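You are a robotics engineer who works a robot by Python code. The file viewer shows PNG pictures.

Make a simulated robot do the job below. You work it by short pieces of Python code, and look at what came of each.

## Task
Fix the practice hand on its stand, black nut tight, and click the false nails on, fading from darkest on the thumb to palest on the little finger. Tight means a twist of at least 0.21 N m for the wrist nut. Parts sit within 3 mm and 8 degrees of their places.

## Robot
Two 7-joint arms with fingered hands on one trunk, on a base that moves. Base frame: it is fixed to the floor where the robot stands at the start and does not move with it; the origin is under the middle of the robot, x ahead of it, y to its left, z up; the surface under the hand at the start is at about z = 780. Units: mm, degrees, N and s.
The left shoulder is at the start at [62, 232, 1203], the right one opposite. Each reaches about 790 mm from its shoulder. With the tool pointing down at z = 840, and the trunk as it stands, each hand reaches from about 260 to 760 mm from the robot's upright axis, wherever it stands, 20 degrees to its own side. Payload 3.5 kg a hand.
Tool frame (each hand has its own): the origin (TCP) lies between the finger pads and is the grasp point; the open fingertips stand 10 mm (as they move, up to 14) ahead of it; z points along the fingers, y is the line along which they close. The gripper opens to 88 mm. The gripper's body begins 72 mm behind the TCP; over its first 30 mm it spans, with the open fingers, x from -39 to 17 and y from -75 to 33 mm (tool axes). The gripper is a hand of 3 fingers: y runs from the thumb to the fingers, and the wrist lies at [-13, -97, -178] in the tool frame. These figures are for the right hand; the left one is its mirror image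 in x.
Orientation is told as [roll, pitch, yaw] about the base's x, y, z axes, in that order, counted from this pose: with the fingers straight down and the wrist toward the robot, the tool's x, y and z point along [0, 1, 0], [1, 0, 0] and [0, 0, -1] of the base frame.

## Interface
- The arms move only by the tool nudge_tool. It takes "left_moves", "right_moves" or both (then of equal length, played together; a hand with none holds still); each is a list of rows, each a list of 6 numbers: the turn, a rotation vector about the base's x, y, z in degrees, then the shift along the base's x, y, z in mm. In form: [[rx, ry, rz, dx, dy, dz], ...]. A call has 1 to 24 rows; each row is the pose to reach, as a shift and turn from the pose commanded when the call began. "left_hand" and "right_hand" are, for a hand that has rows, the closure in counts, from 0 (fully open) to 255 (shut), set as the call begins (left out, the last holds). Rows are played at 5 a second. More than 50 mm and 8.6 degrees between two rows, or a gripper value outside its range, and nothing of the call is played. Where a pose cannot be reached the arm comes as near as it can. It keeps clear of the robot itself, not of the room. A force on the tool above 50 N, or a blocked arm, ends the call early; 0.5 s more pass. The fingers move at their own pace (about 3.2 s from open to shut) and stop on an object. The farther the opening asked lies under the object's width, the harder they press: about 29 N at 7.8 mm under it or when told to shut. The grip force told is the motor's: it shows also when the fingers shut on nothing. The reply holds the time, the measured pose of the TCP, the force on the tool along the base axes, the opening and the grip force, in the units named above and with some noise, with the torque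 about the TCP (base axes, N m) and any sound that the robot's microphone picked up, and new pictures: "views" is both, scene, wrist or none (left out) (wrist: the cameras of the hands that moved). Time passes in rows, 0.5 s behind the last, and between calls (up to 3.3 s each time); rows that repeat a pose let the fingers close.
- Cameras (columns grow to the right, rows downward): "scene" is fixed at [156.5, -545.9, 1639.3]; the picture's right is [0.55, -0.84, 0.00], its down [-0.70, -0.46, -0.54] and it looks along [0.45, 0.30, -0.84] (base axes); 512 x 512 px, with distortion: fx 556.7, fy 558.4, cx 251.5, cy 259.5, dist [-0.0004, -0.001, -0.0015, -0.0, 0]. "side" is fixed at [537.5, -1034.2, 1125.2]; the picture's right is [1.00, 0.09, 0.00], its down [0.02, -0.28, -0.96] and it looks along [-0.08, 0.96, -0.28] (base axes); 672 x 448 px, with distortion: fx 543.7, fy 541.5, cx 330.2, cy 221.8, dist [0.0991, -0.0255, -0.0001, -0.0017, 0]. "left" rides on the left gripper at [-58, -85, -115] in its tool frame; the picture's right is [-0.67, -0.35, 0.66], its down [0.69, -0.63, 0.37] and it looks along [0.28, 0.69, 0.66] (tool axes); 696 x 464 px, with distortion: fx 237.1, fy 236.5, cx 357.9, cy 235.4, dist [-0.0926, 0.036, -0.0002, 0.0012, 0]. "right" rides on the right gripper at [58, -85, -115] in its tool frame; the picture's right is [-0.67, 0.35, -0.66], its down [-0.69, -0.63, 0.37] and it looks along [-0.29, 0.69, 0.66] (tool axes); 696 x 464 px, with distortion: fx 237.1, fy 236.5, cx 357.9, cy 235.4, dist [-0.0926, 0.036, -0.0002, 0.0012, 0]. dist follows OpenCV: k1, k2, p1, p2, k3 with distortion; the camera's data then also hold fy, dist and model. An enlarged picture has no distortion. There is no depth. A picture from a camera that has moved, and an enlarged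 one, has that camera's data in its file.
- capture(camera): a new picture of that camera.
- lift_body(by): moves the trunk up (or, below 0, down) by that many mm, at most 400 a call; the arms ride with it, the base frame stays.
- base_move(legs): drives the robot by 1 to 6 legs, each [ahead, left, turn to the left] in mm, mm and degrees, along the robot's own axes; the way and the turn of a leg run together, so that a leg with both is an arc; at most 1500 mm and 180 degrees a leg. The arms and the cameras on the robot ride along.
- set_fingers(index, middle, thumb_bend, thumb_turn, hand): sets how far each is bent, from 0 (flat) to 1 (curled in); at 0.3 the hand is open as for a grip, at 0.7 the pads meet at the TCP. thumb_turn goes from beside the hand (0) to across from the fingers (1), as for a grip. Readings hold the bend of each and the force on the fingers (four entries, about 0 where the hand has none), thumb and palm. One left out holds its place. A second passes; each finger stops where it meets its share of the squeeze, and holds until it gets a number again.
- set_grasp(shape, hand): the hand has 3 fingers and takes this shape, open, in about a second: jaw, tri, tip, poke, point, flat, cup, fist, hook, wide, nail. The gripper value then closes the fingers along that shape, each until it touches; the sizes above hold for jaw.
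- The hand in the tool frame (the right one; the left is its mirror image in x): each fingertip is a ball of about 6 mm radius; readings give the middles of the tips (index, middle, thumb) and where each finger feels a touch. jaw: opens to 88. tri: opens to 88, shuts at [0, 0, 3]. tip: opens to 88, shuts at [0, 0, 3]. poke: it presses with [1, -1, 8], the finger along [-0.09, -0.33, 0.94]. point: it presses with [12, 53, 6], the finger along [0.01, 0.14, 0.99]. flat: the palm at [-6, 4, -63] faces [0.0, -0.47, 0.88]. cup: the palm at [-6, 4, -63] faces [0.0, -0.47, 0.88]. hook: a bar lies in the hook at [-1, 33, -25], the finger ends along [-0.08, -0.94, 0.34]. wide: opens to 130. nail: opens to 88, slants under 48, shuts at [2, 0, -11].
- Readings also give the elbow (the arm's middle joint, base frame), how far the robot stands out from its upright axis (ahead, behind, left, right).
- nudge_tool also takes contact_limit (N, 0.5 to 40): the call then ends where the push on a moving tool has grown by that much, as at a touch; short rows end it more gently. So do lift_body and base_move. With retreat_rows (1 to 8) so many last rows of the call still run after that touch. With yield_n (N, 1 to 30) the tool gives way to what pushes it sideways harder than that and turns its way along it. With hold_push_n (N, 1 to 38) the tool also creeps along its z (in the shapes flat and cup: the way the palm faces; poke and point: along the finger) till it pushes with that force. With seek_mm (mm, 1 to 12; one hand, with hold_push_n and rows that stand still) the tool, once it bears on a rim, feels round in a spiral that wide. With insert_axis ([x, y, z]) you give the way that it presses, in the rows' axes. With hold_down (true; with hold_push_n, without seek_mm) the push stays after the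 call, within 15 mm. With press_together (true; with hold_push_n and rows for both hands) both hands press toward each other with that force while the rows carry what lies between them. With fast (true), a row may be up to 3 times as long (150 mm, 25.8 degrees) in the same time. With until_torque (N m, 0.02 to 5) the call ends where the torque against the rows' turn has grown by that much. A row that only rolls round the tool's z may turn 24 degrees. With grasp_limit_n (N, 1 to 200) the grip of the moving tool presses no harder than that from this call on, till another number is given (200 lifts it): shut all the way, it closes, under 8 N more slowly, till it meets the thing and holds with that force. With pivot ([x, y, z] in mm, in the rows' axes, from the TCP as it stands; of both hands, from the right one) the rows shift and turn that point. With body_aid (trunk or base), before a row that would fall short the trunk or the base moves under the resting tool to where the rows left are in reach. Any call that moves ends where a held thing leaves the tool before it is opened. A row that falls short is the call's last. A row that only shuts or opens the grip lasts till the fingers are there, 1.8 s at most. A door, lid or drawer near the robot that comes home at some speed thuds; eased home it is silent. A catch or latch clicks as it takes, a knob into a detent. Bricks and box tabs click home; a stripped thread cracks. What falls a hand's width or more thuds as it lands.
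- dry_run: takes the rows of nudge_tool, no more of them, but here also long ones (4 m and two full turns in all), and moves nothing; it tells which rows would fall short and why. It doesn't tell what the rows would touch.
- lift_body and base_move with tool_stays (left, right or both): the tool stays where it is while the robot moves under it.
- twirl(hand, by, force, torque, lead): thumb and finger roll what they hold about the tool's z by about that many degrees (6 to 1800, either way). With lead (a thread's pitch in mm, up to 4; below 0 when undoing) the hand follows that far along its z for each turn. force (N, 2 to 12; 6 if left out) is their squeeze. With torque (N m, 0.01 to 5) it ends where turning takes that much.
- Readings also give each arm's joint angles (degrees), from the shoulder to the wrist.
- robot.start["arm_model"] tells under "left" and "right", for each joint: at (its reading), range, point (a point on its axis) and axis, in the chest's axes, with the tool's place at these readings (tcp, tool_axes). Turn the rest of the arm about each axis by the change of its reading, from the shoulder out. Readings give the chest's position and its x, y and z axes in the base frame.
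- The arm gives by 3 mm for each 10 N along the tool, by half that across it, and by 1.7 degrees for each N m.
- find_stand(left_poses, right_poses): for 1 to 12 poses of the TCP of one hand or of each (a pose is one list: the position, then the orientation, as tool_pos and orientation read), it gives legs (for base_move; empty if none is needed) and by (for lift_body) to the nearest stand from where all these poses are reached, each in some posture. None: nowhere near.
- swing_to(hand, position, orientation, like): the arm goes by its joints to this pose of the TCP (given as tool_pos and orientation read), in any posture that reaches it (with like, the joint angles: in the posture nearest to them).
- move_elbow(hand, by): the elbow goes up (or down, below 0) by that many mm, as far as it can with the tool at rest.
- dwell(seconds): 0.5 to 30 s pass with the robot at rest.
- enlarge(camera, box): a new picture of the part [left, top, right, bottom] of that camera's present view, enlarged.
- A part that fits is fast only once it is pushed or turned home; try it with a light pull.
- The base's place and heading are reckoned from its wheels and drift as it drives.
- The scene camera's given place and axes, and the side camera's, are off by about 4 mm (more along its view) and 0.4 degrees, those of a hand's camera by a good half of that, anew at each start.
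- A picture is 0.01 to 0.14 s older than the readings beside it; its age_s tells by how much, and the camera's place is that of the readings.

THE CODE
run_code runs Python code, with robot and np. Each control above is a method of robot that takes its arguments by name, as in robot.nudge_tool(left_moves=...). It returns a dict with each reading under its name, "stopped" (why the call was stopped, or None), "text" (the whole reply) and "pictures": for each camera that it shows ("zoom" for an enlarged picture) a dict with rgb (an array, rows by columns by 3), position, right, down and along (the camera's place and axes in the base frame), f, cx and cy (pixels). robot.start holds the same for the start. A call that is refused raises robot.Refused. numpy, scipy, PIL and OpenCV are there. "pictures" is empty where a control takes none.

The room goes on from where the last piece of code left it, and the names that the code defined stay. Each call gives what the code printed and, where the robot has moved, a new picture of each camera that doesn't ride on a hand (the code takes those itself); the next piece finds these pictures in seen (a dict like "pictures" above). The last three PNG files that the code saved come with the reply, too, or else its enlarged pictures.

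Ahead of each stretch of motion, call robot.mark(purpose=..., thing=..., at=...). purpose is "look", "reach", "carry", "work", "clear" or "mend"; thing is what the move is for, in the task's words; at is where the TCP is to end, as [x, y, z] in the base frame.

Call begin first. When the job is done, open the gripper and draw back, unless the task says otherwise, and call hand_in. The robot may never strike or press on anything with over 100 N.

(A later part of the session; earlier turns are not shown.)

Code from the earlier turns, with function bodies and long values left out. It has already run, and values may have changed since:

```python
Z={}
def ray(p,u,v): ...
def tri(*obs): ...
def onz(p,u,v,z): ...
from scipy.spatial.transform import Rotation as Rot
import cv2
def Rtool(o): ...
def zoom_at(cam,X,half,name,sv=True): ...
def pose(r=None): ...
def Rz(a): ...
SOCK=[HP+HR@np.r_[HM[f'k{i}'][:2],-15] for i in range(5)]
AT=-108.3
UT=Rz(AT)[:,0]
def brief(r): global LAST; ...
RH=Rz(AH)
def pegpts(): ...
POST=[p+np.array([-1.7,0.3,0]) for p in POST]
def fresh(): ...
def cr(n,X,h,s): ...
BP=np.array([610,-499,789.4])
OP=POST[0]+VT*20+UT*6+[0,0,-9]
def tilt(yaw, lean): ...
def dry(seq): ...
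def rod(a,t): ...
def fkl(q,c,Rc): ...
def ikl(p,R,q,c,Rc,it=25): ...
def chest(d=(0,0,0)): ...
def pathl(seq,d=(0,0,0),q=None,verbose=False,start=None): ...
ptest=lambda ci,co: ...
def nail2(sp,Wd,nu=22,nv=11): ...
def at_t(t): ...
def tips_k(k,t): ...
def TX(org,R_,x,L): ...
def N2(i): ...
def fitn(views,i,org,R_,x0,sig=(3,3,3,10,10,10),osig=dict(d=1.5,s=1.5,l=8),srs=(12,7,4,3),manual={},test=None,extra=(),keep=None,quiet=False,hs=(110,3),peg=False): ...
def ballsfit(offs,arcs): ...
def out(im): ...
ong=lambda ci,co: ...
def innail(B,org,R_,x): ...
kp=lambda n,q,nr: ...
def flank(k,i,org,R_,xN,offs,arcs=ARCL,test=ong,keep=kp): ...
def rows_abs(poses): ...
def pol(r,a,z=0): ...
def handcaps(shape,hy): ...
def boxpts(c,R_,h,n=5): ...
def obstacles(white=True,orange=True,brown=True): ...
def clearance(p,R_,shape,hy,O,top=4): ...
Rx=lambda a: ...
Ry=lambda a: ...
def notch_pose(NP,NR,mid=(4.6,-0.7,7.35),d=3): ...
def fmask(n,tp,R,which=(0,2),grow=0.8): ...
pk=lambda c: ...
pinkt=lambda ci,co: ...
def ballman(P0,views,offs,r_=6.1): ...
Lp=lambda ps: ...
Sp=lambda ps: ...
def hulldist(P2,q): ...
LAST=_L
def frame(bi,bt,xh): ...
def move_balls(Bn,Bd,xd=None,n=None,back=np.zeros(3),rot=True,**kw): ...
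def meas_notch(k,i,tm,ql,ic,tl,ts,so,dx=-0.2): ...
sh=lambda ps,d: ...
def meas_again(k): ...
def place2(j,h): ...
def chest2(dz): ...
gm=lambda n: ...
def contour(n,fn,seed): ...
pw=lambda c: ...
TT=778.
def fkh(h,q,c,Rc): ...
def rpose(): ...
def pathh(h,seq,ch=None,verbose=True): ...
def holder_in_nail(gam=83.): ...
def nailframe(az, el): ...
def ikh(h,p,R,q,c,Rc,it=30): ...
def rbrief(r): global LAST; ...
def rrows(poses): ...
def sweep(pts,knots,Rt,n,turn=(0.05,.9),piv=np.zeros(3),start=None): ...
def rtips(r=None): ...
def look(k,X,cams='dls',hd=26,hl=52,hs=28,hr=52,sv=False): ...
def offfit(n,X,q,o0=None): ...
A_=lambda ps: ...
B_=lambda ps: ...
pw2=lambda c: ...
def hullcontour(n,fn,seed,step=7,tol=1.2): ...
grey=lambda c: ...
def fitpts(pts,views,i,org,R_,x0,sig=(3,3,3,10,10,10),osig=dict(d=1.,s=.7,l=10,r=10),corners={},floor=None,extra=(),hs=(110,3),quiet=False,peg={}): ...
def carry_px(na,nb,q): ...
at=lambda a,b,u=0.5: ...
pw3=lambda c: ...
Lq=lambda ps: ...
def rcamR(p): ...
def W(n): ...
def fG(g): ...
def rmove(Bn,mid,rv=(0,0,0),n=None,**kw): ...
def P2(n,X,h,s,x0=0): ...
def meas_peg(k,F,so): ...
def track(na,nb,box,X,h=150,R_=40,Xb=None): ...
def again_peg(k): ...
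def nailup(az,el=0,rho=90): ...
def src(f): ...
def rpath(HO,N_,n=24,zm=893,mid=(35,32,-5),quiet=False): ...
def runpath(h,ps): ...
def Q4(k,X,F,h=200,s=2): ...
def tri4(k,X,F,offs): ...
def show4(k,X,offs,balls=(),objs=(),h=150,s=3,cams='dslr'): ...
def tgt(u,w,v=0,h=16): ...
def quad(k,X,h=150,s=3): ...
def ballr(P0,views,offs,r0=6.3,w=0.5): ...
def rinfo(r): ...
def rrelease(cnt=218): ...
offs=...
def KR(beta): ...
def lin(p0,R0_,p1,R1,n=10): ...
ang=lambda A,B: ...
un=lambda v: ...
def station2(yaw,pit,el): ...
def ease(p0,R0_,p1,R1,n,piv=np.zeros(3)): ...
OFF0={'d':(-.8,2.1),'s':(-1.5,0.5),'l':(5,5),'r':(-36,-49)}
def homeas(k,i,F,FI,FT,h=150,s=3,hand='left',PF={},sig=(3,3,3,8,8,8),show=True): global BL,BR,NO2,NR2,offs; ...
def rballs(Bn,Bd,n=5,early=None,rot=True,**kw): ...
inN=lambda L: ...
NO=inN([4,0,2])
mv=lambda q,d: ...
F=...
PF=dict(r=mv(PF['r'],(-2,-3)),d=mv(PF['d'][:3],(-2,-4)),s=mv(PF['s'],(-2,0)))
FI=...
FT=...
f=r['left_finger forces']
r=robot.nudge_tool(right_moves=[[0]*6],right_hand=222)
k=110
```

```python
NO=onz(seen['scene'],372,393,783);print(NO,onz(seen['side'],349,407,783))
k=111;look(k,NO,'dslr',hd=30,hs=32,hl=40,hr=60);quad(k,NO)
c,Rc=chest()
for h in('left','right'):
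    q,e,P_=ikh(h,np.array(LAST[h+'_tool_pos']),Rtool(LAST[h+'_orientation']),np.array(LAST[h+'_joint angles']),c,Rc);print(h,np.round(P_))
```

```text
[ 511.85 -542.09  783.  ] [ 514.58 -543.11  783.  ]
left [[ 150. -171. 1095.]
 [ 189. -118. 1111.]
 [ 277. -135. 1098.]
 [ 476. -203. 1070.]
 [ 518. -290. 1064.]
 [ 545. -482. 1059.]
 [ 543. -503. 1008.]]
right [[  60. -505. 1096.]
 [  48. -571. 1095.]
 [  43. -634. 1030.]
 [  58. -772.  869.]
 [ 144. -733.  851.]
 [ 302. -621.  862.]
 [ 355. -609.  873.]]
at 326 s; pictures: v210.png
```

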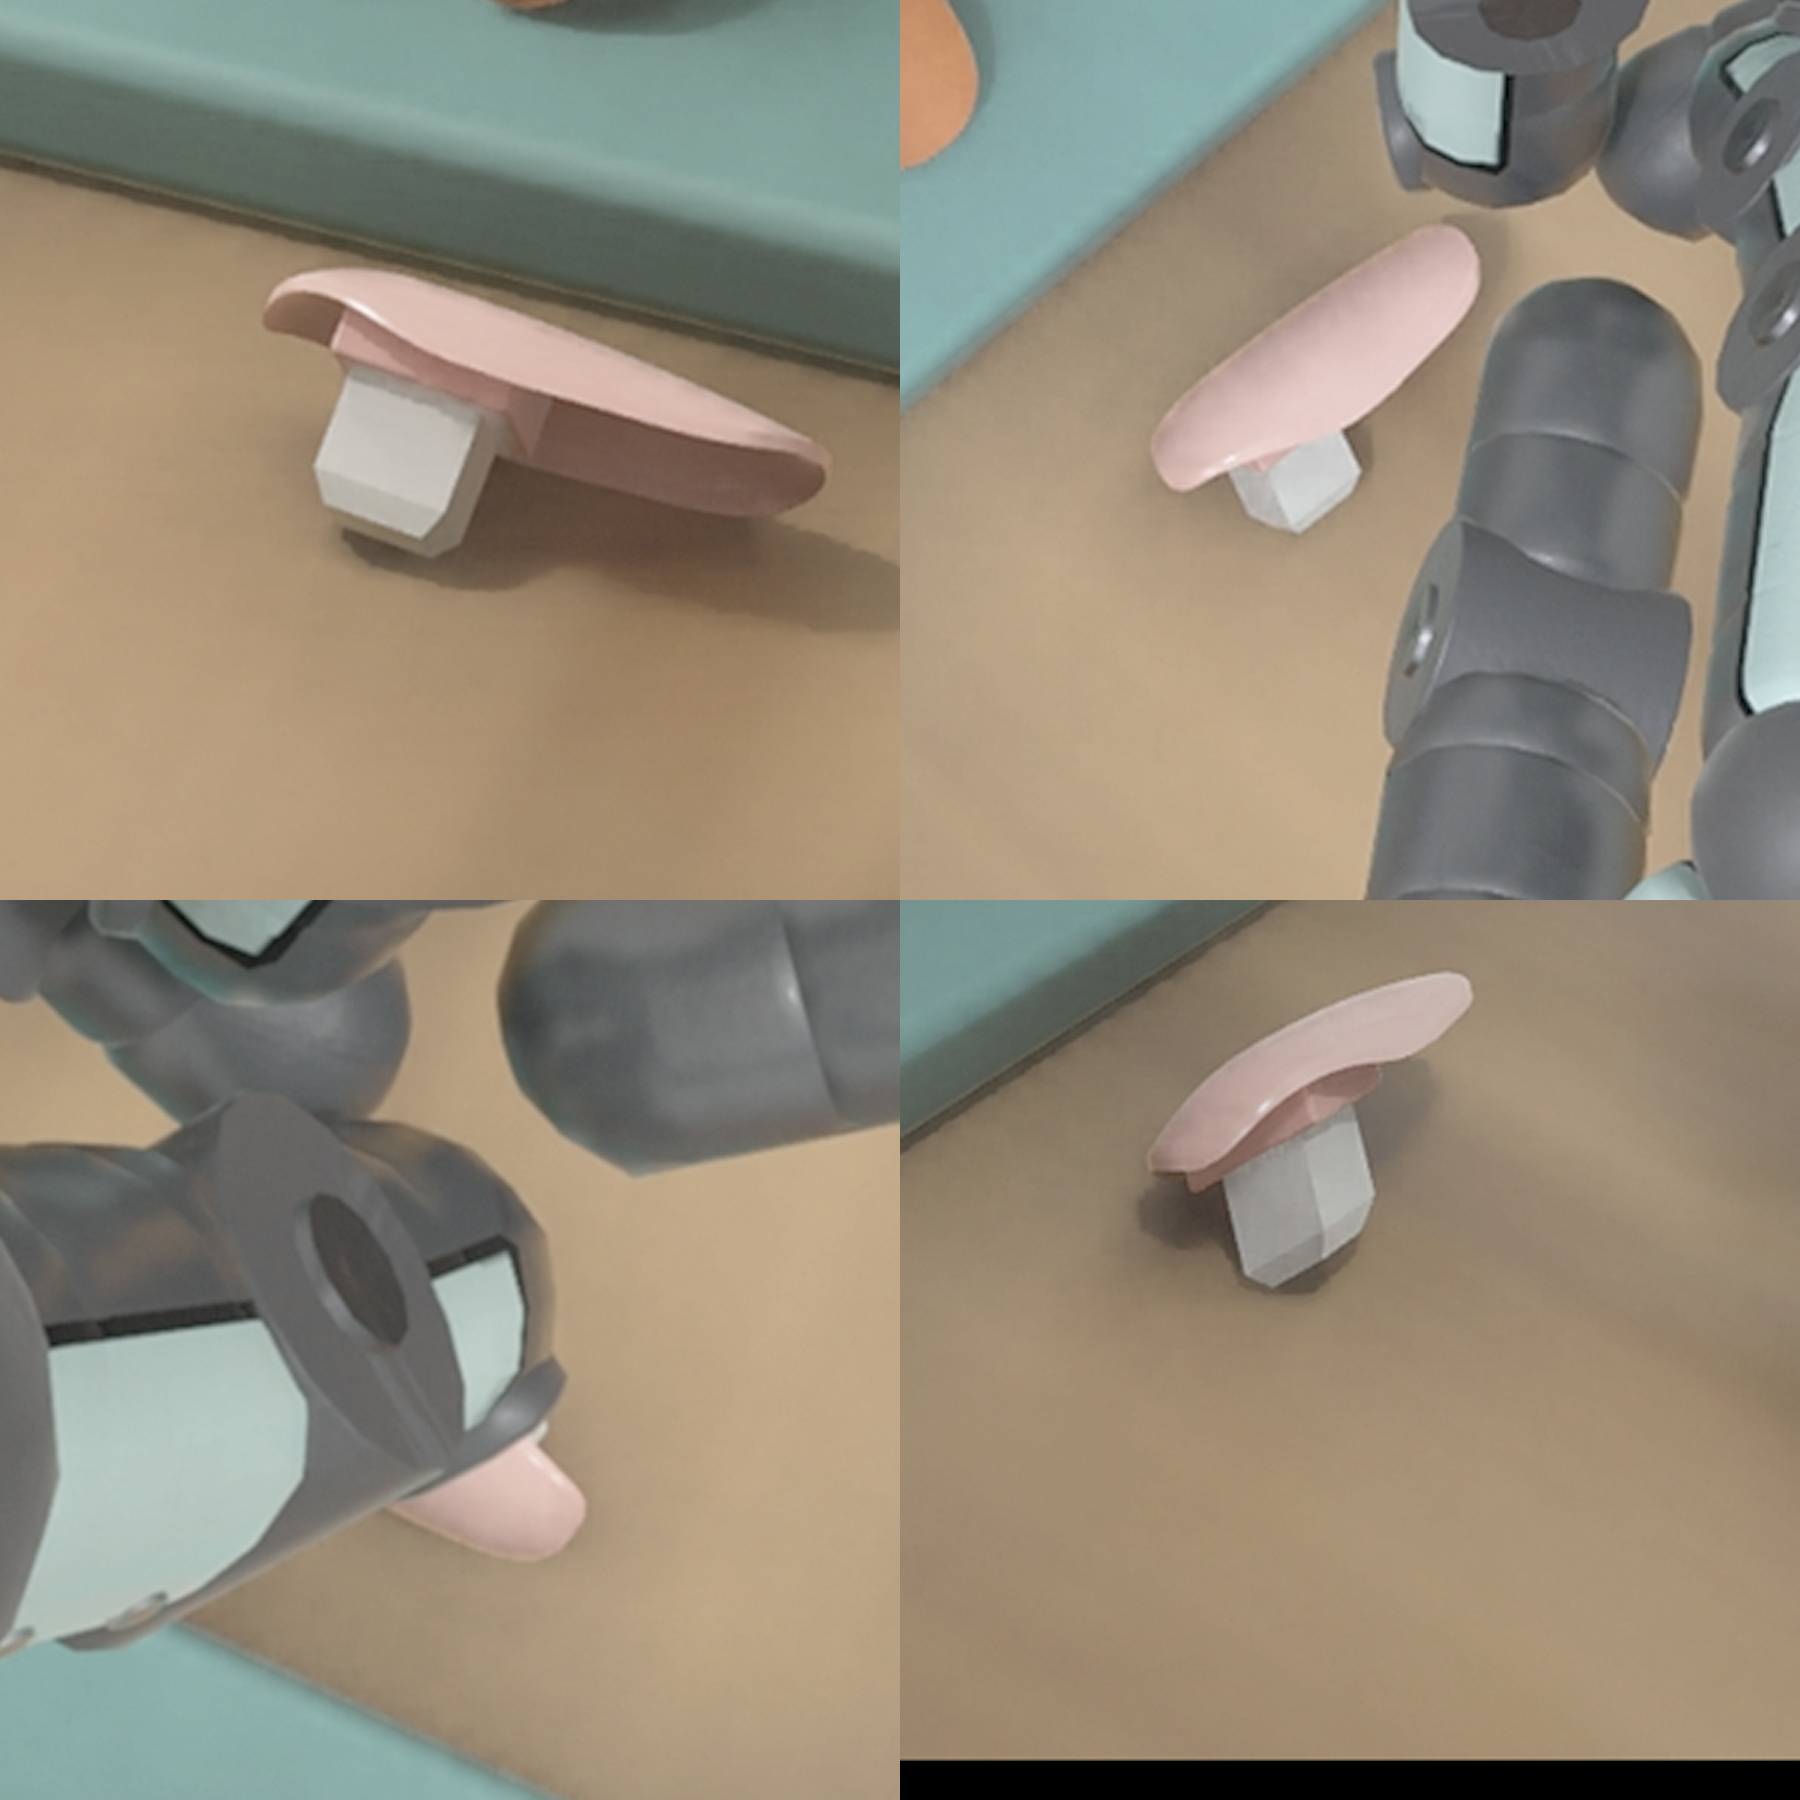

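```python
F=dict(d=[(263,318),(275,288),(310,270),(370,268),(450,287),(560,325),(680,378),(780,425),(825,452),(830,475),(810,503),(760,517),(690,510),(600,482),(285,337)],
s=[(1445,226),(1470,240),(1480,275),(1470,310),(1410,375),(1360,418),(1185,491),(1160,475),(1151,445),(1170,408),(1220,360),(1300,300),(1390,245)],
r=[(1450,972),(1470,985),(1470,1005),(1435,1043),(1160,1172),(1149,1162),(1170,1120),(1220,1068),(1300,1018),(1380,985)],
l=[(430,1522),(490,1553),(535,1561),(570,1540),(586,1505),(560,1468)])
PF=dict(d=[(314,467),(323,506),(345,525),(430,557),(460,545),(488,475),(335,410)],s=[(1248,510),(1298,533),(1345,500),(1361,472)],r=[(1245,1273),(1275,1287),(1355,1240),(1375,1193)])
NO2=np.array([510,-542,782.5]);NR2=Rz(-20)@Rx(-52)
OFF0.update(d=(-1.7,.8),s=(1,2),r=(0,-57),l=(0,3))
homeas(k,3,F,None,None,PF=PF,sig=(4,4,4,15,15,15))
print(NO2,Rot.from_matrix(NR2).as_euler('xyz',degrees=True),(NO2+N2(3)@NR2.T)[:,2].min(),(NO2+pegpts()@NR2.T)[:,2].min())
E=Q4(k,NO,dict(d=[(0,162),(450,268),(900,380)],s=[(900,415),(1385,0)]),150,3)
ed=[onz(W(n),*(q-offs[n]),{'d':778,'s':783}[n[0]]) for n in E for q in E[n]];print(np.round(ed,1))
az=np.degrees(np.arctan2(NR2[1,0],NR2[0,0]));print((np.array(ed)-NO2)@Rz(az))
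```

```text
nail [-0.75  3.11  3.72  1.38  2.1   5.8 ] peg tip [-0.99  3.23 -2.27] cost 65.1 {'d111_n': [-2.6, 2.0], 's111_n': [-0.2, 0.9], 'r111_n': [8.5, -64.4], 'l111_n': [0.2, 2.5]}
nail in left tool [36.45 27.28 77.74] [ -4.84 -59.7  104.63]
nail in right tool [-10.91 -77.27  59.72] [ -6.47 -60.17  99.14]
[ 510.95 -537.19  782.34] [-50.62   5.87 -18.08] 776.7317072645762 777.3465379704346
[[ 488.8 -513.2  778. ]
 [ 511.  -520.   778. ]
 [ 532.6 -527.2  778. ]
 [ 497.8 -516.2  783. ]
 [ 541.4 -530.   783. ]]
[[-28.49  15.96  -4.34]
 [ -5.26  16.34  -4.34]
 [ 17.48  16.26  -4.34]
 [-19.02  15.87   0.66]
 [ 26.67  16.27   0.66]]
at 326 s; pictures: v211.png
```

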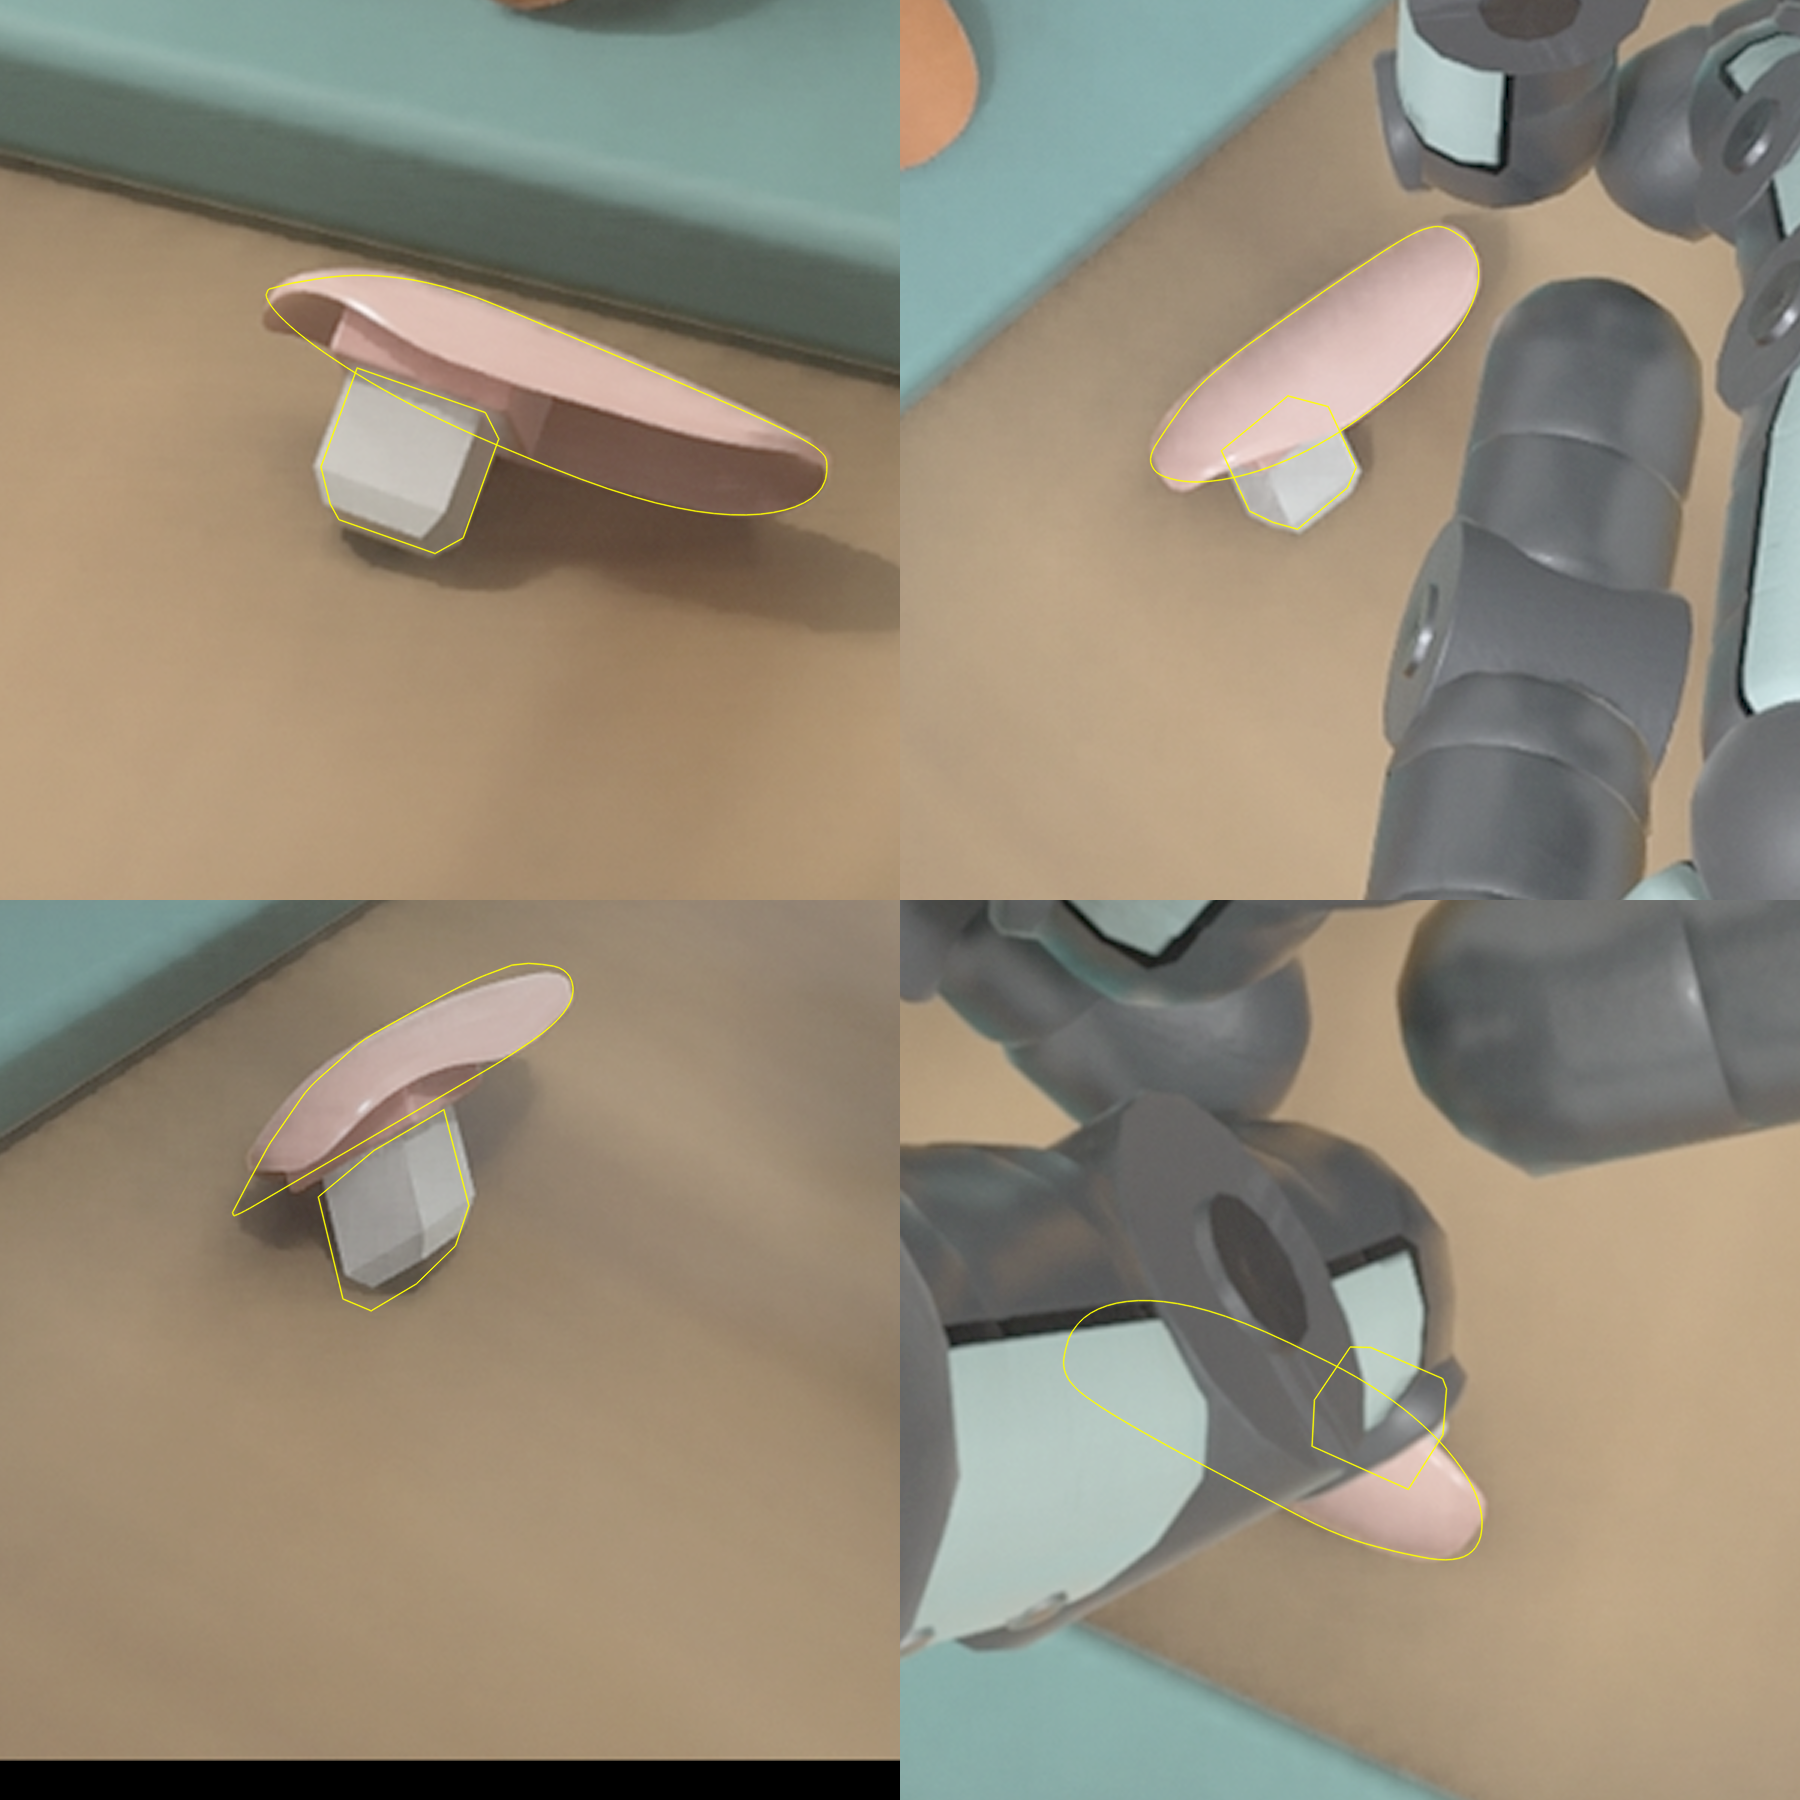

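```python
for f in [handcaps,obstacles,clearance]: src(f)
p,R=pose();X=p+R@[0,-10,-35]
zoom_at('side',X,62,'d111_h',sv=False);zoom_at('scene',X,56,'s111_h',sv=False)
out(cv2.resize(Z['d111_h']['rgb'],None,fx=2.5,fy=2.5,interpolation=cv2.INTER_CUBIC));out(cv2.resize(Z['s111_h']['rgb'],None,fx=2.5,fy=2.5,interpolation=cv2.INTER_CUBIC))
```

```text
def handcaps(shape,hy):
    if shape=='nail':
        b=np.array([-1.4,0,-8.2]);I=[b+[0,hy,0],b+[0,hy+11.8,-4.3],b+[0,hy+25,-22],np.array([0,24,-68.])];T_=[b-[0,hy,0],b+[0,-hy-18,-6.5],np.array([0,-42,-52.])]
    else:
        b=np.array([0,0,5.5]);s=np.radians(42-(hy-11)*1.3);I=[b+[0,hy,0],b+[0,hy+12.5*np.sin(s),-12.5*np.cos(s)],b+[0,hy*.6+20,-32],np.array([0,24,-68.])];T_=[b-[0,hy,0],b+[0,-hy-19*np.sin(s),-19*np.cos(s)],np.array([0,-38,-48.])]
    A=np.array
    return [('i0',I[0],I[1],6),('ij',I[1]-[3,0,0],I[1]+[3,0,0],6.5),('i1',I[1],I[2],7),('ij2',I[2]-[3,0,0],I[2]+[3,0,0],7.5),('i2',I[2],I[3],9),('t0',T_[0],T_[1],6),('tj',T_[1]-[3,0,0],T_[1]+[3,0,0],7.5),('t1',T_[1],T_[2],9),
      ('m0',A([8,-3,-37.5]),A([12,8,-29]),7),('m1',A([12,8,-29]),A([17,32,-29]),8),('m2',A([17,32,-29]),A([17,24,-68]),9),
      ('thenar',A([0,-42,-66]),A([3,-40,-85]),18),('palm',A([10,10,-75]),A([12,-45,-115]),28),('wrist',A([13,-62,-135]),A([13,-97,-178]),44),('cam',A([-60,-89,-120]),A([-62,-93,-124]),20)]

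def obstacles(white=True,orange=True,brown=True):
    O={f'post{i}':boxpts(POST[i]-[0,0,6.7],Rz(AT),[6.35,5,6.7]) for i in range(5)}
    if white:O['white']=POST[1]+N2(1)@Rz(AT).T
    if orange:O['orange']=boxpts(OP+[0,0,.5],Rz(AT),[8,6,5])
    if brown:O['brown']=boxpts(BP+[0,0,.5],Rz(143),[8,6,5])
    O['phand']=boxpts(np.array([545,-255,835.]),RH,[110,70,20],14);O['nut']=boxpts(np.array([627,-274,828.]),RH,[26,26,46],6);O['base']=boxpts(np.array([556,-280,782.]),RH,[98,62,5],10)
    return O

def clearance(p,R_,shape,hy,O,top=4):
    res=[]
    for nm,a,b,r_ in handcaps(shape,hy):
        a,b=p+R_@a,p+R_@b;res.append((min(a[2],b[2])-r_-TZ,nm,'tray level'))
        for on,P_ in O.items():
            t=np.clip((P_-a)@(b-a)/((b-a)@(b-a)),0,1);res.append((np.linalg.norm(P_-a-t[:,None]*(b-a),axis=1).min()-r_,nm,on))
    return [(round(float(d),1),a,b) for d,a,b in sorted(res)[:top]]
at 326 s; pictures: v212.png, v213.png
```

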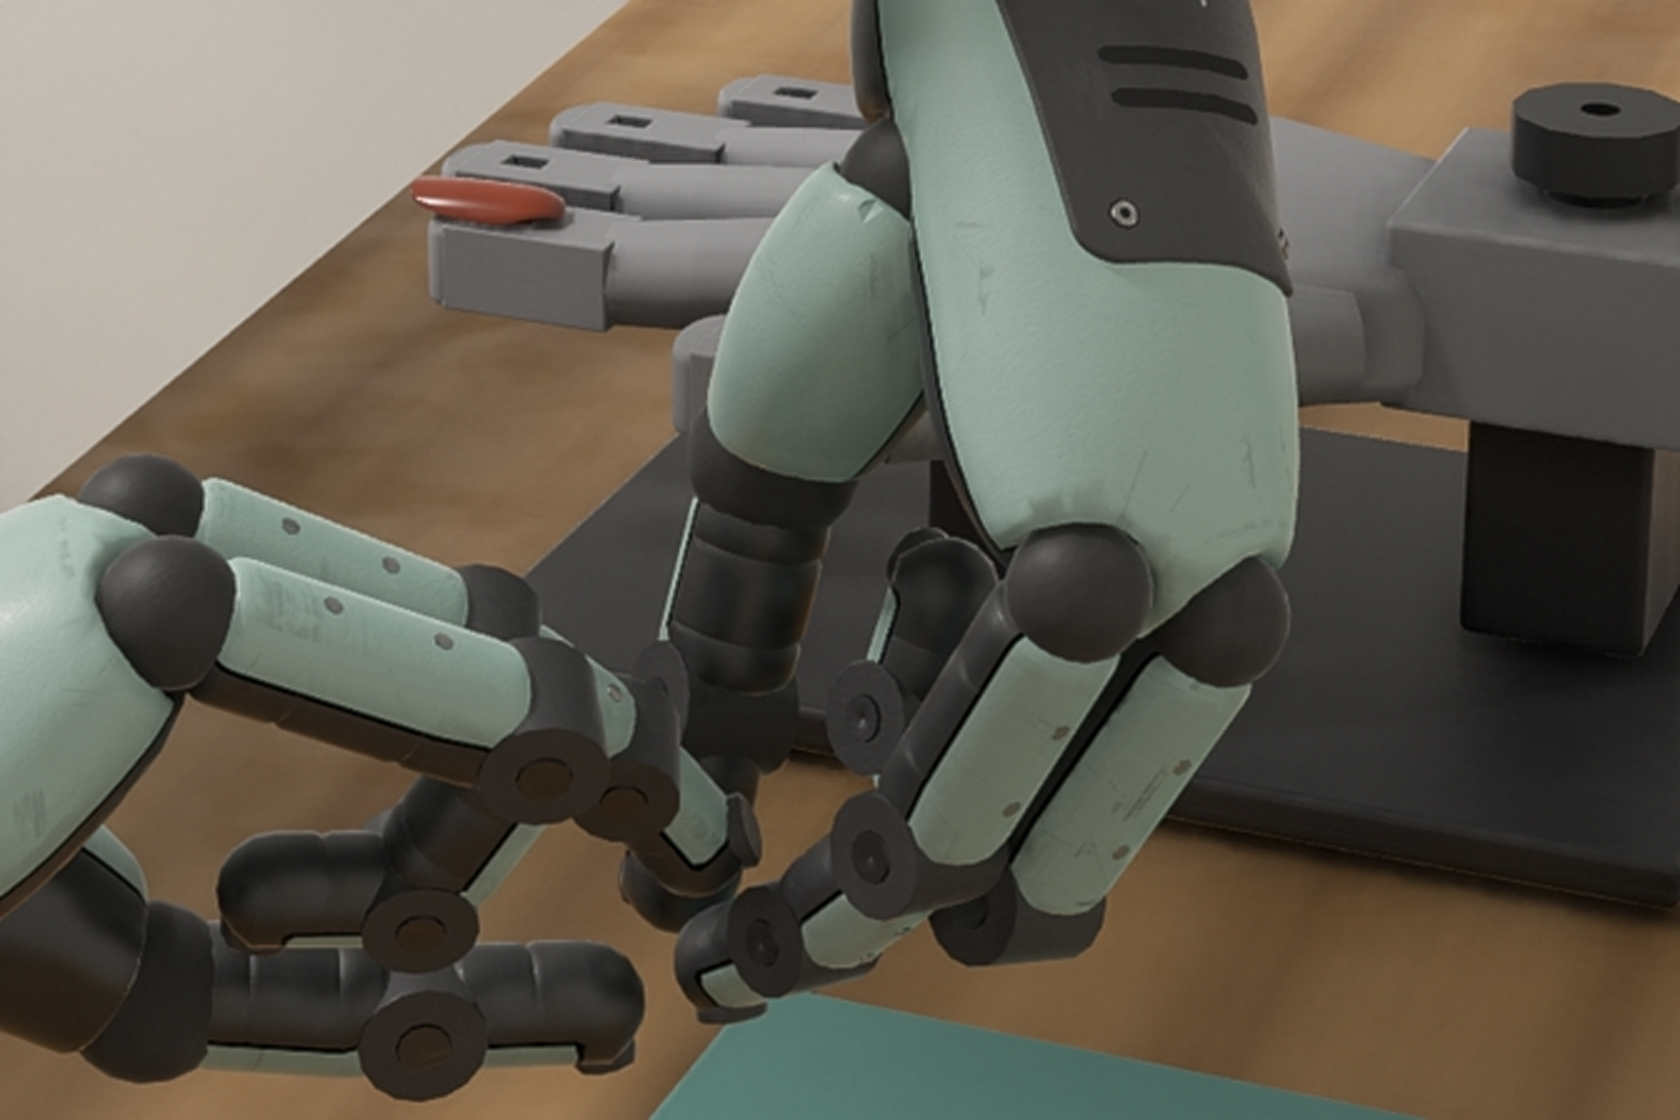

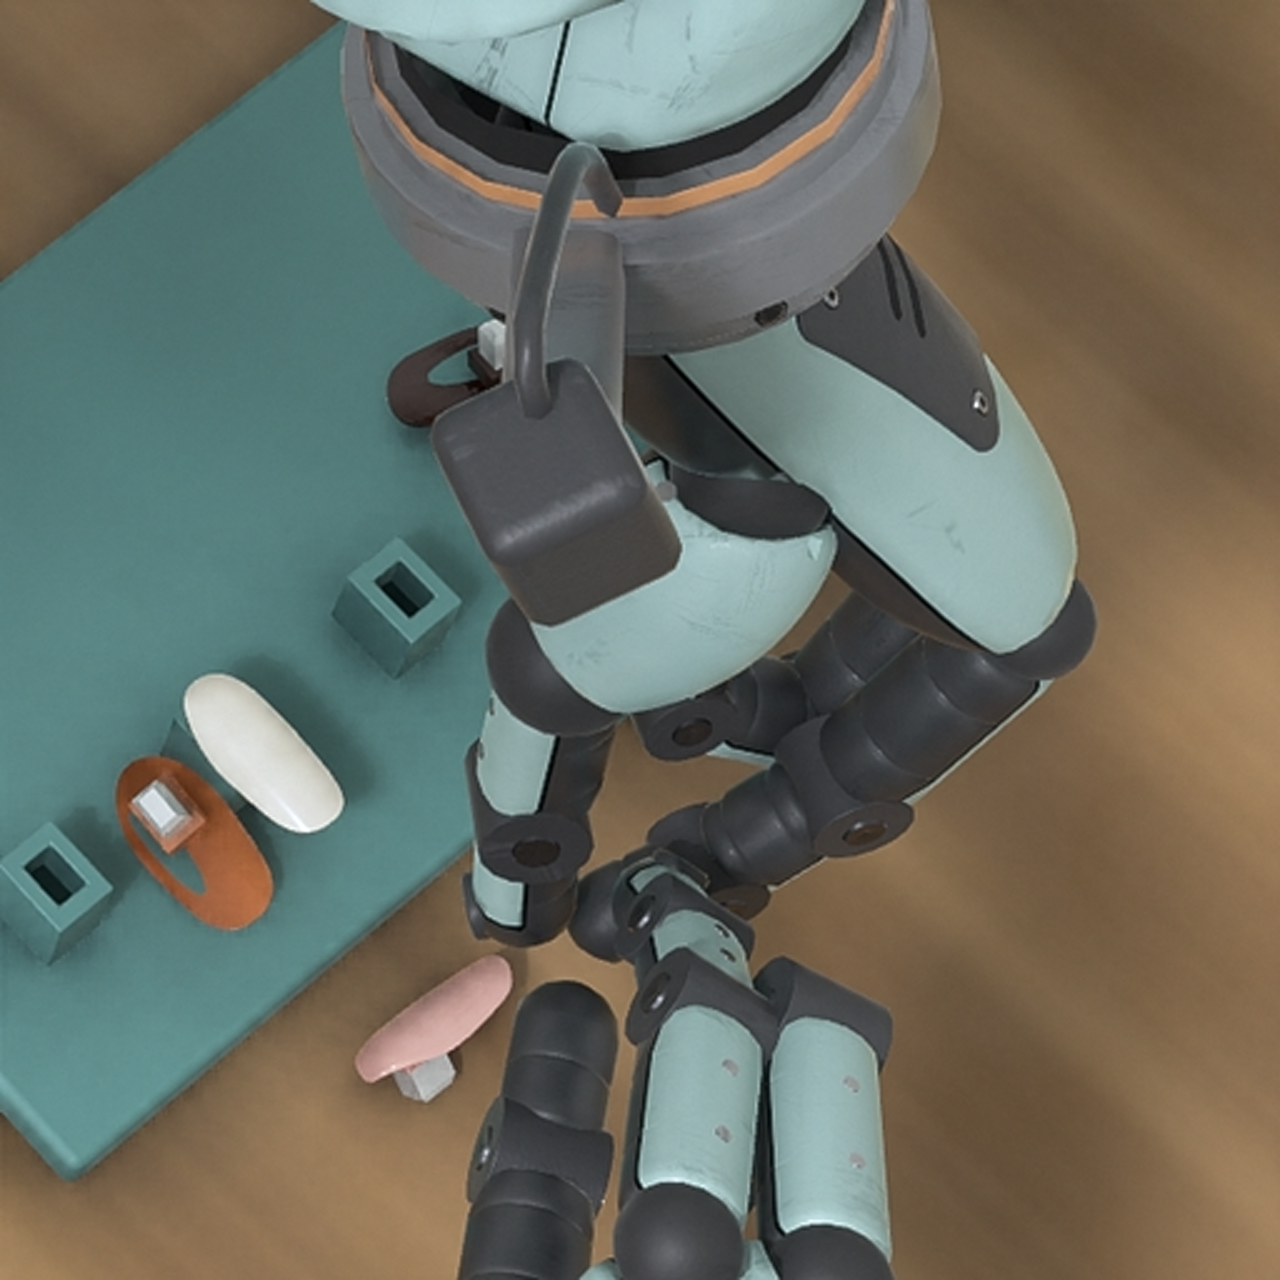

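```python
p,R=pose()
for nm,a,b in[('iMCP',(1078,592),(1050,628)),('iPIP',(870,855),(865,830)),('iDIP',(762,940),(742,902)),('mDIP',(862,720),(692,733)),('tMCP',(772,460),(565,660)),('itip',(728,965),(606,922)),('ttip',(682,878),(530,903))]:
    X_,e=tri((W('d111_h'),a[0]/2.5+.4,a[1]/2.5-1),(W('s111_h'),b[0]/2.5+.9,b[1]/2.5));print(nm,(X_-p)@R,e)
def onplane(n,q,ax,val):
    o,d=ray(W(n),*q);o=(o-p)@R;d=d@R;return o+d*(val-o[ax])/d[ax]
for nm,a,vals in[('mMCP',(1222,620),(24,28)),('mPIPdisc',(972,915),(26,30,34)),('mPIPfar',(1068,900),(26,30,34))]:
    print(nm,[onplane('d111_h',(a[0]/2.5+.4,a[1]/2.5-1),1,v).round(1) for v in vals])
print(LAST['left_fingertips'])
```

```text
iMCP [ -9.38  25.59 -64.34] [0.3, 0.3]
iPIP [ -9.68  21.54 -25.55] [0.0, 0.0]
iDIP [-8.03 14.61 -7.32] [0.7, 0.7]
mDIP [  2.71   1.25 -25.8 ] [0.1, 0.1]
tMCP [ -0.99 -25.68 -39.04] [0.2, 0.2]
itip [-0.26  5.37  6.15] [0.6, 0.6]
ttip [-0.11 -6.56  4.73] [0.5, 0.5]
mMCP [array([ 15.6,  24. , -60.8]), array([ 10.1,  28. , -64. ])]
mPIPdisc [array([  4.4,  26. , -21.5]), array([ -1. ,  30. , -25.3]), array([ -6.4,  34. , -29.2])]
mPIPfar [array([ 17.1,  26. , -23.6]), array([ 11.5,  30. , -27.4]), array([  5.9,  34. , -31.3])]
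[[-1.0, 6.3, 3.5], [6.9, -3.1, -41.0], [0.3, -7.9, 2.1]]
at 326 s; pictures: none, as the robot has not moved
```

```python
from scipy.spatial import cKDTree
def _sph(n=120):
    i=np.arange(n)+.5;z=1-2*i/n;a=i*2.39996;return np.c_[np.sqrt(1-z*z)*np.cos(a),np.sqrt(1-z*z)*np.sin(a),z]
SPH=_sph()
def _cap(a,b,r_,m=6): return np.concatenate([np.array(a)*(1-t)+np.array(b)*t+r_*SPH for t in np.linspace(0,1,m)])
def _cyl(c,hl,r_):
    a=np.linspace(0,2*np.pi,24,endpoint=False);return np.concatenate([np.array(c)+np.c_[np.full(24,x),r_*np.cos(a),r_*np.sin(a)] for x in np.linspace(-hl,hl,5)])
def handpts(hy,hand='left'):
    s=np.radians(37-(hy-6)*1.5);t=np.radians(28-(hy-6)*.9)
    I0=np.array([0,hy,5.5]);I1=I0+[-2,15*np.sin(s),-15*np.cos(s)];I2=np.array([-3.5,21.5+(hy-6)*.35,-25.5]);I3=[-9,25.6,-64]
    T0=np.array([0,-hy-.7,4.7]);T1=T0+[0,-19.5*np.sin(t),-19.5*np.cos(t)];T2=np.array([-1,-25.7-(hy-6)*.5,-39])
    H_={'i0':_cap(I0,I1,5.75),'inail':I0+np.array([[x,y,z] for x in(-3,3) for y,z in((3.6,6.2),(5.8,3.6))]),'ij':_cyl(I1,6,5.7),'i1':_cap(I1,I2,6.3),'ij2':_cyl(I2,6.7,6.3),'i2':_cap(I2,I3,7.5),
     't0':_cap(T0,T1,6.4),'tnail':T0+np.array([[x,y,z] for x in(-3.5,3.5) for y,z in((-4.3,7.8),(-7.9,.9))]),'tj':_cyl(T1,7.2,6.8),'t1':_cap(T1,T2,7.3),'tm':T2+9.5*SPH,'thenar':_cap([0,-28,-50],[5,-35,-80],14),
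     'm2':_cap([12,27,-63],[9,27,-23],7.2),'mj':_cyl([9,27,-23],7,6.3),'m1':_cap([9,27,-23],[8.7,1.3,-26],6.3),'mj0':_cyl([8.7,1.3,-26],6,5.7),
     'palm':np.r_[_cap([-8,18,-72],[-3,-50,-120],13),_cap([11,18,-72],[24,-50,-120],14)],'wrist':_cap([13,-68,-142],[13,-97,-178],45),'cam':_cap([-60,-89,-120],[-62,-93,-124],20,2)}
    return {a:b*[1 if hand=='left' else -1,1,1] for a,b in H_.items()}
def boxd(P_,c,R_,h):
    q=np.abs((P_-c)@R_)-h;return np.linalg.norm(np.maximum(q,0),axis=1)+np.minimum(q.max(1),0)
def world(white=True,orange=True,brown=True):
    RT=Rz(AT);O={f'post{i}':(POST[i]-[0,0,6.7],RT,[6.35,5,6.7]) for i in range(5)}
    O['tray']=(POST[2]*[1,1,0]+RT@[-22,0,0]+[0,0,781.6],RT,[52,82,3.6]);O['table']=(np.array([353,-219,758.])+Rz(-15.5)@[400,0,0],Rz(-15.5),[400,1000,20])
    if white:O['white']=(POST[1]+RT@[4.8,0,2.5],RT,[13.6,6.2,2.3])
    if orange:O['orange']=(OP+RT@[4.8,0,.5],RT,[13.6,7,5])
    if brown:O['brown']=(BP+Rz(143)@[4.8,0,.5],Rz(143),[13.6,7.5,5])
    for j in range(5): O[f'f{j}']=(SOCK[j]+RH@[-25.25,0,-8],RH,[34.75,8.5,8]);O[f'cap{j}']=(SOCK[j]+RH@[11.5,0,-8],RH,[2.5,5.5,7.7])
    O['phand']=(np.array([560,-258,835.]),RH,[55,48,22]);O['nut']=(np.array([627,-274,828.]),RH,[26,26,55]);O['base']=(np.array([556,-280,782.]),RH,[98,62,5])
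    return O
def clr(p,R_,hy,O,hand='left',top=6,skip=()):
    res=[(boxd(p+P_@R_.T,*b).min(),a,n) for a,P_ in handpts(hy,hand).items() for n,b in O.items() if n not in skip]
    return [(round(float(d),1),a,b) for d,a,b in sorted(res)[:top]]
print(AT,np.degrees(np.arctan2(UT[1],UT[0])))
PO=NO2.copy();AZ0=az;FR=Rz(AZ0);O=world()
uh=lambda u,h,z:np.r_[(PO+FR@[u,h,0])[:2],TT+z]
TB=lambda hy:np.array([0,-hy-.7,4.7])
for yaw,lean in[(-58,30),(-58,40),(-70,40)]:
    R1=tilt(yaw,lean);print('push',yaw,lean,clr(uh(0.5,10,9.8)-R1@TB(18),R1,18,O))
for rot,h0,lean in[(50,-12,40),(50,-18,40),(40,-14,40),(40,-14,45),(60,-20,40)]:
    R1=tilt(AZ0+rot-90,lean);c_=uh(3,h0,7.6)+Rz(AZ0+rot)@[13.5,1.5,0];p1=c_-R1@[0,-.3,5.1];print('pinch',rot,h0,lean,clr(p1,R1,12,O));print('   ',runpath('left',lin(*pose(),p1,R1)))
def KT(beta):
    z=np.array([-np.sin(np.radians(beta)),np.cos(np.radians(beta)),0]);y=np.array([0,0,-1.]);return np.c_[np.cross(y,z),y,z]
for j,beta,th,z0 in[(3,40,24,3.2),(3,45,24,3.2),(3,90,24,3.2),(0,90,24,3.2),(2,90,24,3.2),(2,60,24,3.2),(4,60,24,3.2)]:
    N_=RH@Ry(-th);R2=N_@KT(beta);p2=SOCK[j]+RH@[-1.4,0,z0]+N_@[15,0,2.7]-R2@[0,0,5.1];print('ins',j,beta,clr(p2,R2,5.7,O));print('   ',runpath('left',lin(*pose(),p1,R1)+lin(p1,R1,p2,R2,20)))
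```

```text
-107.83954611163695 -107.83954611163695
push -58 30 [(-1.3, 'tj', 'white'), (-0.0, 'tnail', 'tray'), (0.2, 't1', 'white'), (0.8, 't0', 'orange'), (1.1, 't0', 'tray'), (1.2, 't0', 'white')]
push -58 40 [(-2.3, 't1', 'white'), (-2.2, 'tj', 'white'), (-0.8, 't0', 'white'), (-0.2, 't0', 'orange'), (0.3, 'tnail', 'tray'), (1.0, 'tj', 'orange')]
push -70 40 [(-2.2, 'tj', 'white'), (-2.1, 't1', 'white'), (-0.4, 'tnail', 'tray'), (0.1, 't0', 'white'), (0.9, 't0', 'orange'), (1.1, 't0', 'tray')]
pinch 50 -12 40 [(-2.2, 't1', 'white'), (-1.0, 'tj', 'white'), (-0.9, 't1', 'orange'), (-0.7, 'tj', 'orange'), (-0.5, 'tnail', 'table'), (-0.4, 't0', 'orange')]
    err 0 minmg 46 endmg 47 zw 916 q [ 65.  24. -56.  71. 105. -51.  21.] elb [ 444. -136.  946.] wr [ 575. -390.  916.]
pinch 50 -18 40 [(-0.5, 'tnail', 'table'), (0.8, 'inail', 'table'), (0.9, 't1', 'white'), (1.2, 'tj', 'orange'), (1.4, 't0', 'table'), (1.7, 'i0', 'table')]
    err 0 minmg 46 endmg 47 zw 916 q [ 65.  24. -56.  70. 105. -51.  22.] elb [ 444. -141.  946.] wr [ 573. -396.  916.]
pinch 40 -14 40 [(-0.8, 't1', 'white'), (-0.5, 'tnail', 'table'), (0.7, 'tj', 'white'), (0.8, 'inail', 'table'), (1.4, 't0', 'table'), (1.7, 'i0', 'table')]
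    err 0 minmg 41 endmg 41 zw 916 q [ 67.  18. -51.  59. 116. -64.   8.] elb [ 441. -169.  949.] wr [ 601. -405.  916.]
pinch 40 -14 45 [(-2.1, 't1', 'white'), (-0.3, 'tnail', 'table'), (1.0, 'inail', 'table'), (1.4, 't0', 'table'), (1.5, 'tj', 'white'), (1.7, 't0', 'tray')]
    err 0 minmg 39 endmg 39 zw 905 q [ 67.  16. -48.  54. 121. -68.   6.] elb [ 436. -177.  944.] wr [ 611. -401.  905.]
pinch 60 -20 40 [(-0.5, 'tnail', 'table'), (0.8, 'inail', 'table'), (1.3, 'tj', 'orange'), (1.4, 't0', 'table'), (1.7, 'i0', 'table'), (2.8, 't1', 'white')]
    err 0 minmg 47 endmg 51 zw 916 q [ 66.  28. -62.  80.  87. -40.  43.] elb [ 448. -120.  952.] wr [ 544. -389.  916.]
ins 3 40 [(-0.4, 'inail', 'cap3'), (-0.0, 'i0', 'cap3'), (0.6, 'inail', 'f3'), (1.8, 'i0', 'f3'), (3.5, 'ij', 'cap3'), (3.6, 'i1', 'cap3')]
    err 0 minmg 1 endmg 5 zw 916 q [ 48. 104. -68. 137. 116. -26. 167.] elb [ 310.  156. 1155.] wr [424. -54. 996.]
ins 3 45 [(-0.5, 'inail', 'cap3'), (0.1, 'i0', 'cap3'), (0.5, 'inail', 'f3'), (1.8, 'i0', 'f3'), (4.0, 'ij', 'cap3'), (4.2, 'i1', 'cap3')]
    err 13 minmg 1 endmg 1 zw 916 q [ 118.  100. -146.  138.  106.  -13.  171.] elb [ 333.  134. 1196.] wr [415. -58. 999.]
ins 3 90 [(-0.1, 'inail', 'cap3'), (0.6, 'inail', 'f3'), (0.7, 'i0', 'cap3'), (1.7, 'i0', 'f3'), (8.0, 'i1', 'cap3'), (8.4, 'ij', 'cap3')]
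    err 48 minmg 1 endmg 1 zw 916 q [  18.   26.  -15.  143.   94. -163.  -72.] elb [270. -10. 825.] wr [ 382. -198. 1012.]
ins 0 90 [(-0.1, 'inail', 'cap0'), (0.6, 'inail', 'f0'), (0.7, 'i0', 'cap0'), (1.7, 'i0', 'f0'), (8.0, 'i1', 'cap0'), (8.4, 'ij', 'cap0')]
    err 0 minmg 4 endmg 4 zw 916 q [  82.   55.  -85.  140.   76. -106.  -43.] elb [ 473.  -21. 1073.] wr [ 361. -280. 1019.]
ins 2 90 [(-0.1, 'inail', 'cap2'), (0.6, 'inail', 'f2'), (0.7, 'i0', 'cap2'), (1.7, 'i0', 'f2'), (8.0, 'i1', 'cap2'), (8.4, 'ij', 'cap2')]
    err 52 minmg 1 endmg 1 zw 916 q [  25.   32.  -29.  143.   95. -163.  -55.] elb [310.  -3. 846.] wr [ 364. -233. 1008.]
ins 2 60 [(-0.5, 'inail', 'cap2'), (0.3, 'inail', 'f2'), (0.7, 'i0', 'cap2'), (1.8, 'i0', 'f2'), (5.5, 'ij', 'cap2'), (5.7, 'i1', 'cap2')]
    err 73 minmg 1 endmg 1 zw 914 q [  -4.  -22.   22.  143.   73. -126.  171.] elb [  95. -193.  815.] wr [ 343. -105.  930.]
ins 4 60 [(-0.5, 'inail', 'cap4'), (0.3, 'inail', 'f4'), (0.7, 'i0', 'cap4'), (1.8, 'i0', 'f4'), (5.5, 'ij', 'cap4'), (5.7, 'i1', 'cap4')]
    err 71 minmg 1 endmg 1 zw 914 q [   6.  -22.   33.  143.   73. -133.  171.] elb [ 138. -201.  809.] wr [360. -82. 947.]
at 326 s; pictures: none, as the robot has not moved
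```

```python
def inspose(j,beta=90,th=24,z0=3.2,up=0):
    N_=RH@Ry(-th);R2=N_@KT(beta);return SOCK[j]+RH@[-1.4,0,z0+up]+N_@[15,0,2.7]-R2@[0,0,5.1],R2
def dry2(L=None,R_=None):
    kw={}
    if L: kw['left_moves']=rows_abs(L)
    if R_: kw['right_moves']=rrows(R_)
    return robot.dry_run(**kw)['text'].split('\nleft fingertips')[0].split('\nright fingertips')[0]
midR=(np.array([470,-560,890.]),tilt(100,55))
for j,beta in[(3,90),(3,110),(3,70),(0,90),(2,90),(4,90)]:
    t_=inspose(j,beta,up=20);seq=lin(*rpose(),*midR,6)+lin(*midR,*t_,12)
    print(j,beta,runpath('right',seq));print('   ',dry2(lin(*pose(),np.array([610,-500,860.]),tilt(-110,0),6)+[(np.array([610,-500,860.]),tilt(-110,0))]*12,seq))
```

```text
3 90 err 0 minmg 8 endmg 8 zw 873 q [128. -15. -96.  74. 111. -88. -33.] elb [ 319. -408. 1167.] wr [ 338. -152. 1039.]
    right hand would fall short: row 16, 17, 18 (row 16: the arm would meet the other arm; short by 6.0 mm and 1.0 degrees; no clear posture reaches the last pose from here; it does with the base 0.0 mm ahead and 100.0 to the left; it does with the tool turned by [12.0, -4.0, 27.0] degrees about the base axes; with body_aid the robot looks for a place from which the rows are in reach)
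3 110 err 0 minmg 14 endmg 19 zw 873 q [127.  -4. -99.  93.  90. -70. -38.] elb [ 339. -456. 1190.] wr [ 324. -214. 1036.]
    right hand would fall short: row 18 (row 18: the arm would meet the robot's body; short by 12.0 mm and 140.0 degrees; the last pose is in reach with the trunk moved by 50.0 mm; with body_aid the robot looks for a place from which the rows are in reach)
3 70 err 17 minmg 1 endmg 1 zw 873 q [ 121.  -22.  -90.   57.  120. -110.  -23.] elb [ 311. -389. 1125.] wr [ 365. -120. 1042.]
    right hand would fall short: row 15, 16, 17, 18 (row 15: the arm would meet the robot's body; short by 19.0 mm and 5.0 degrees; no clear posture reaches the last pose from here; it does with the base 0.0 mm ahead and 200.0 to the left; with body_aid the robot looks for a place from which the rows are in reach)
0 90 err 0 minmg 15 endmg 25 zw 873 q [ 130.    2. -106.   94.  104.  -75.  -34.] elb [ 343. -484. 1212.] wr [ 369. -256. 1039.]
    every row is in reach
2 90 err 0 minmg 12 endmg 12 zw 873 q [130. -11. -97.  84. 110. -86. -28.] elb [ 324. -422. 1185.] wr [ 322. -175. 1039.]
    right hand would fall short: row 17, 18 (row 17: the arm would meet the other arm; short by 20.0 mm and 4.0 degrees; no clear posture reaches the last pose from here; it does with the base 0.0 mm ahead and 100.0 to the left; it does with the tool turned by [12.0, -4.0, 27.0] degrees about the base axes; with body_aid the robot looks for a place from which the rows are in reach)
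4 90 err 0 minmg 4 endmg 4 zw 873 q [125. -19. -95.  61. 111. -89. -41.] elb [ 314. -395. 1145.] wr [ 366. -133. 1039.]
    right hand would fall short: row 15, 16, 17, 18 (row 15: the arm would meet the robot's body; short by 6.0 mm and 1.0 degrees; no clear posture reaches the last pose from here; it does with the base 0.0 mm ahead and 100.0 to the left and the trunk moved by 150.0; with body_aid the robot looks for a place from which the rows are in reach)
at 326 s; pictures: scene, side
```

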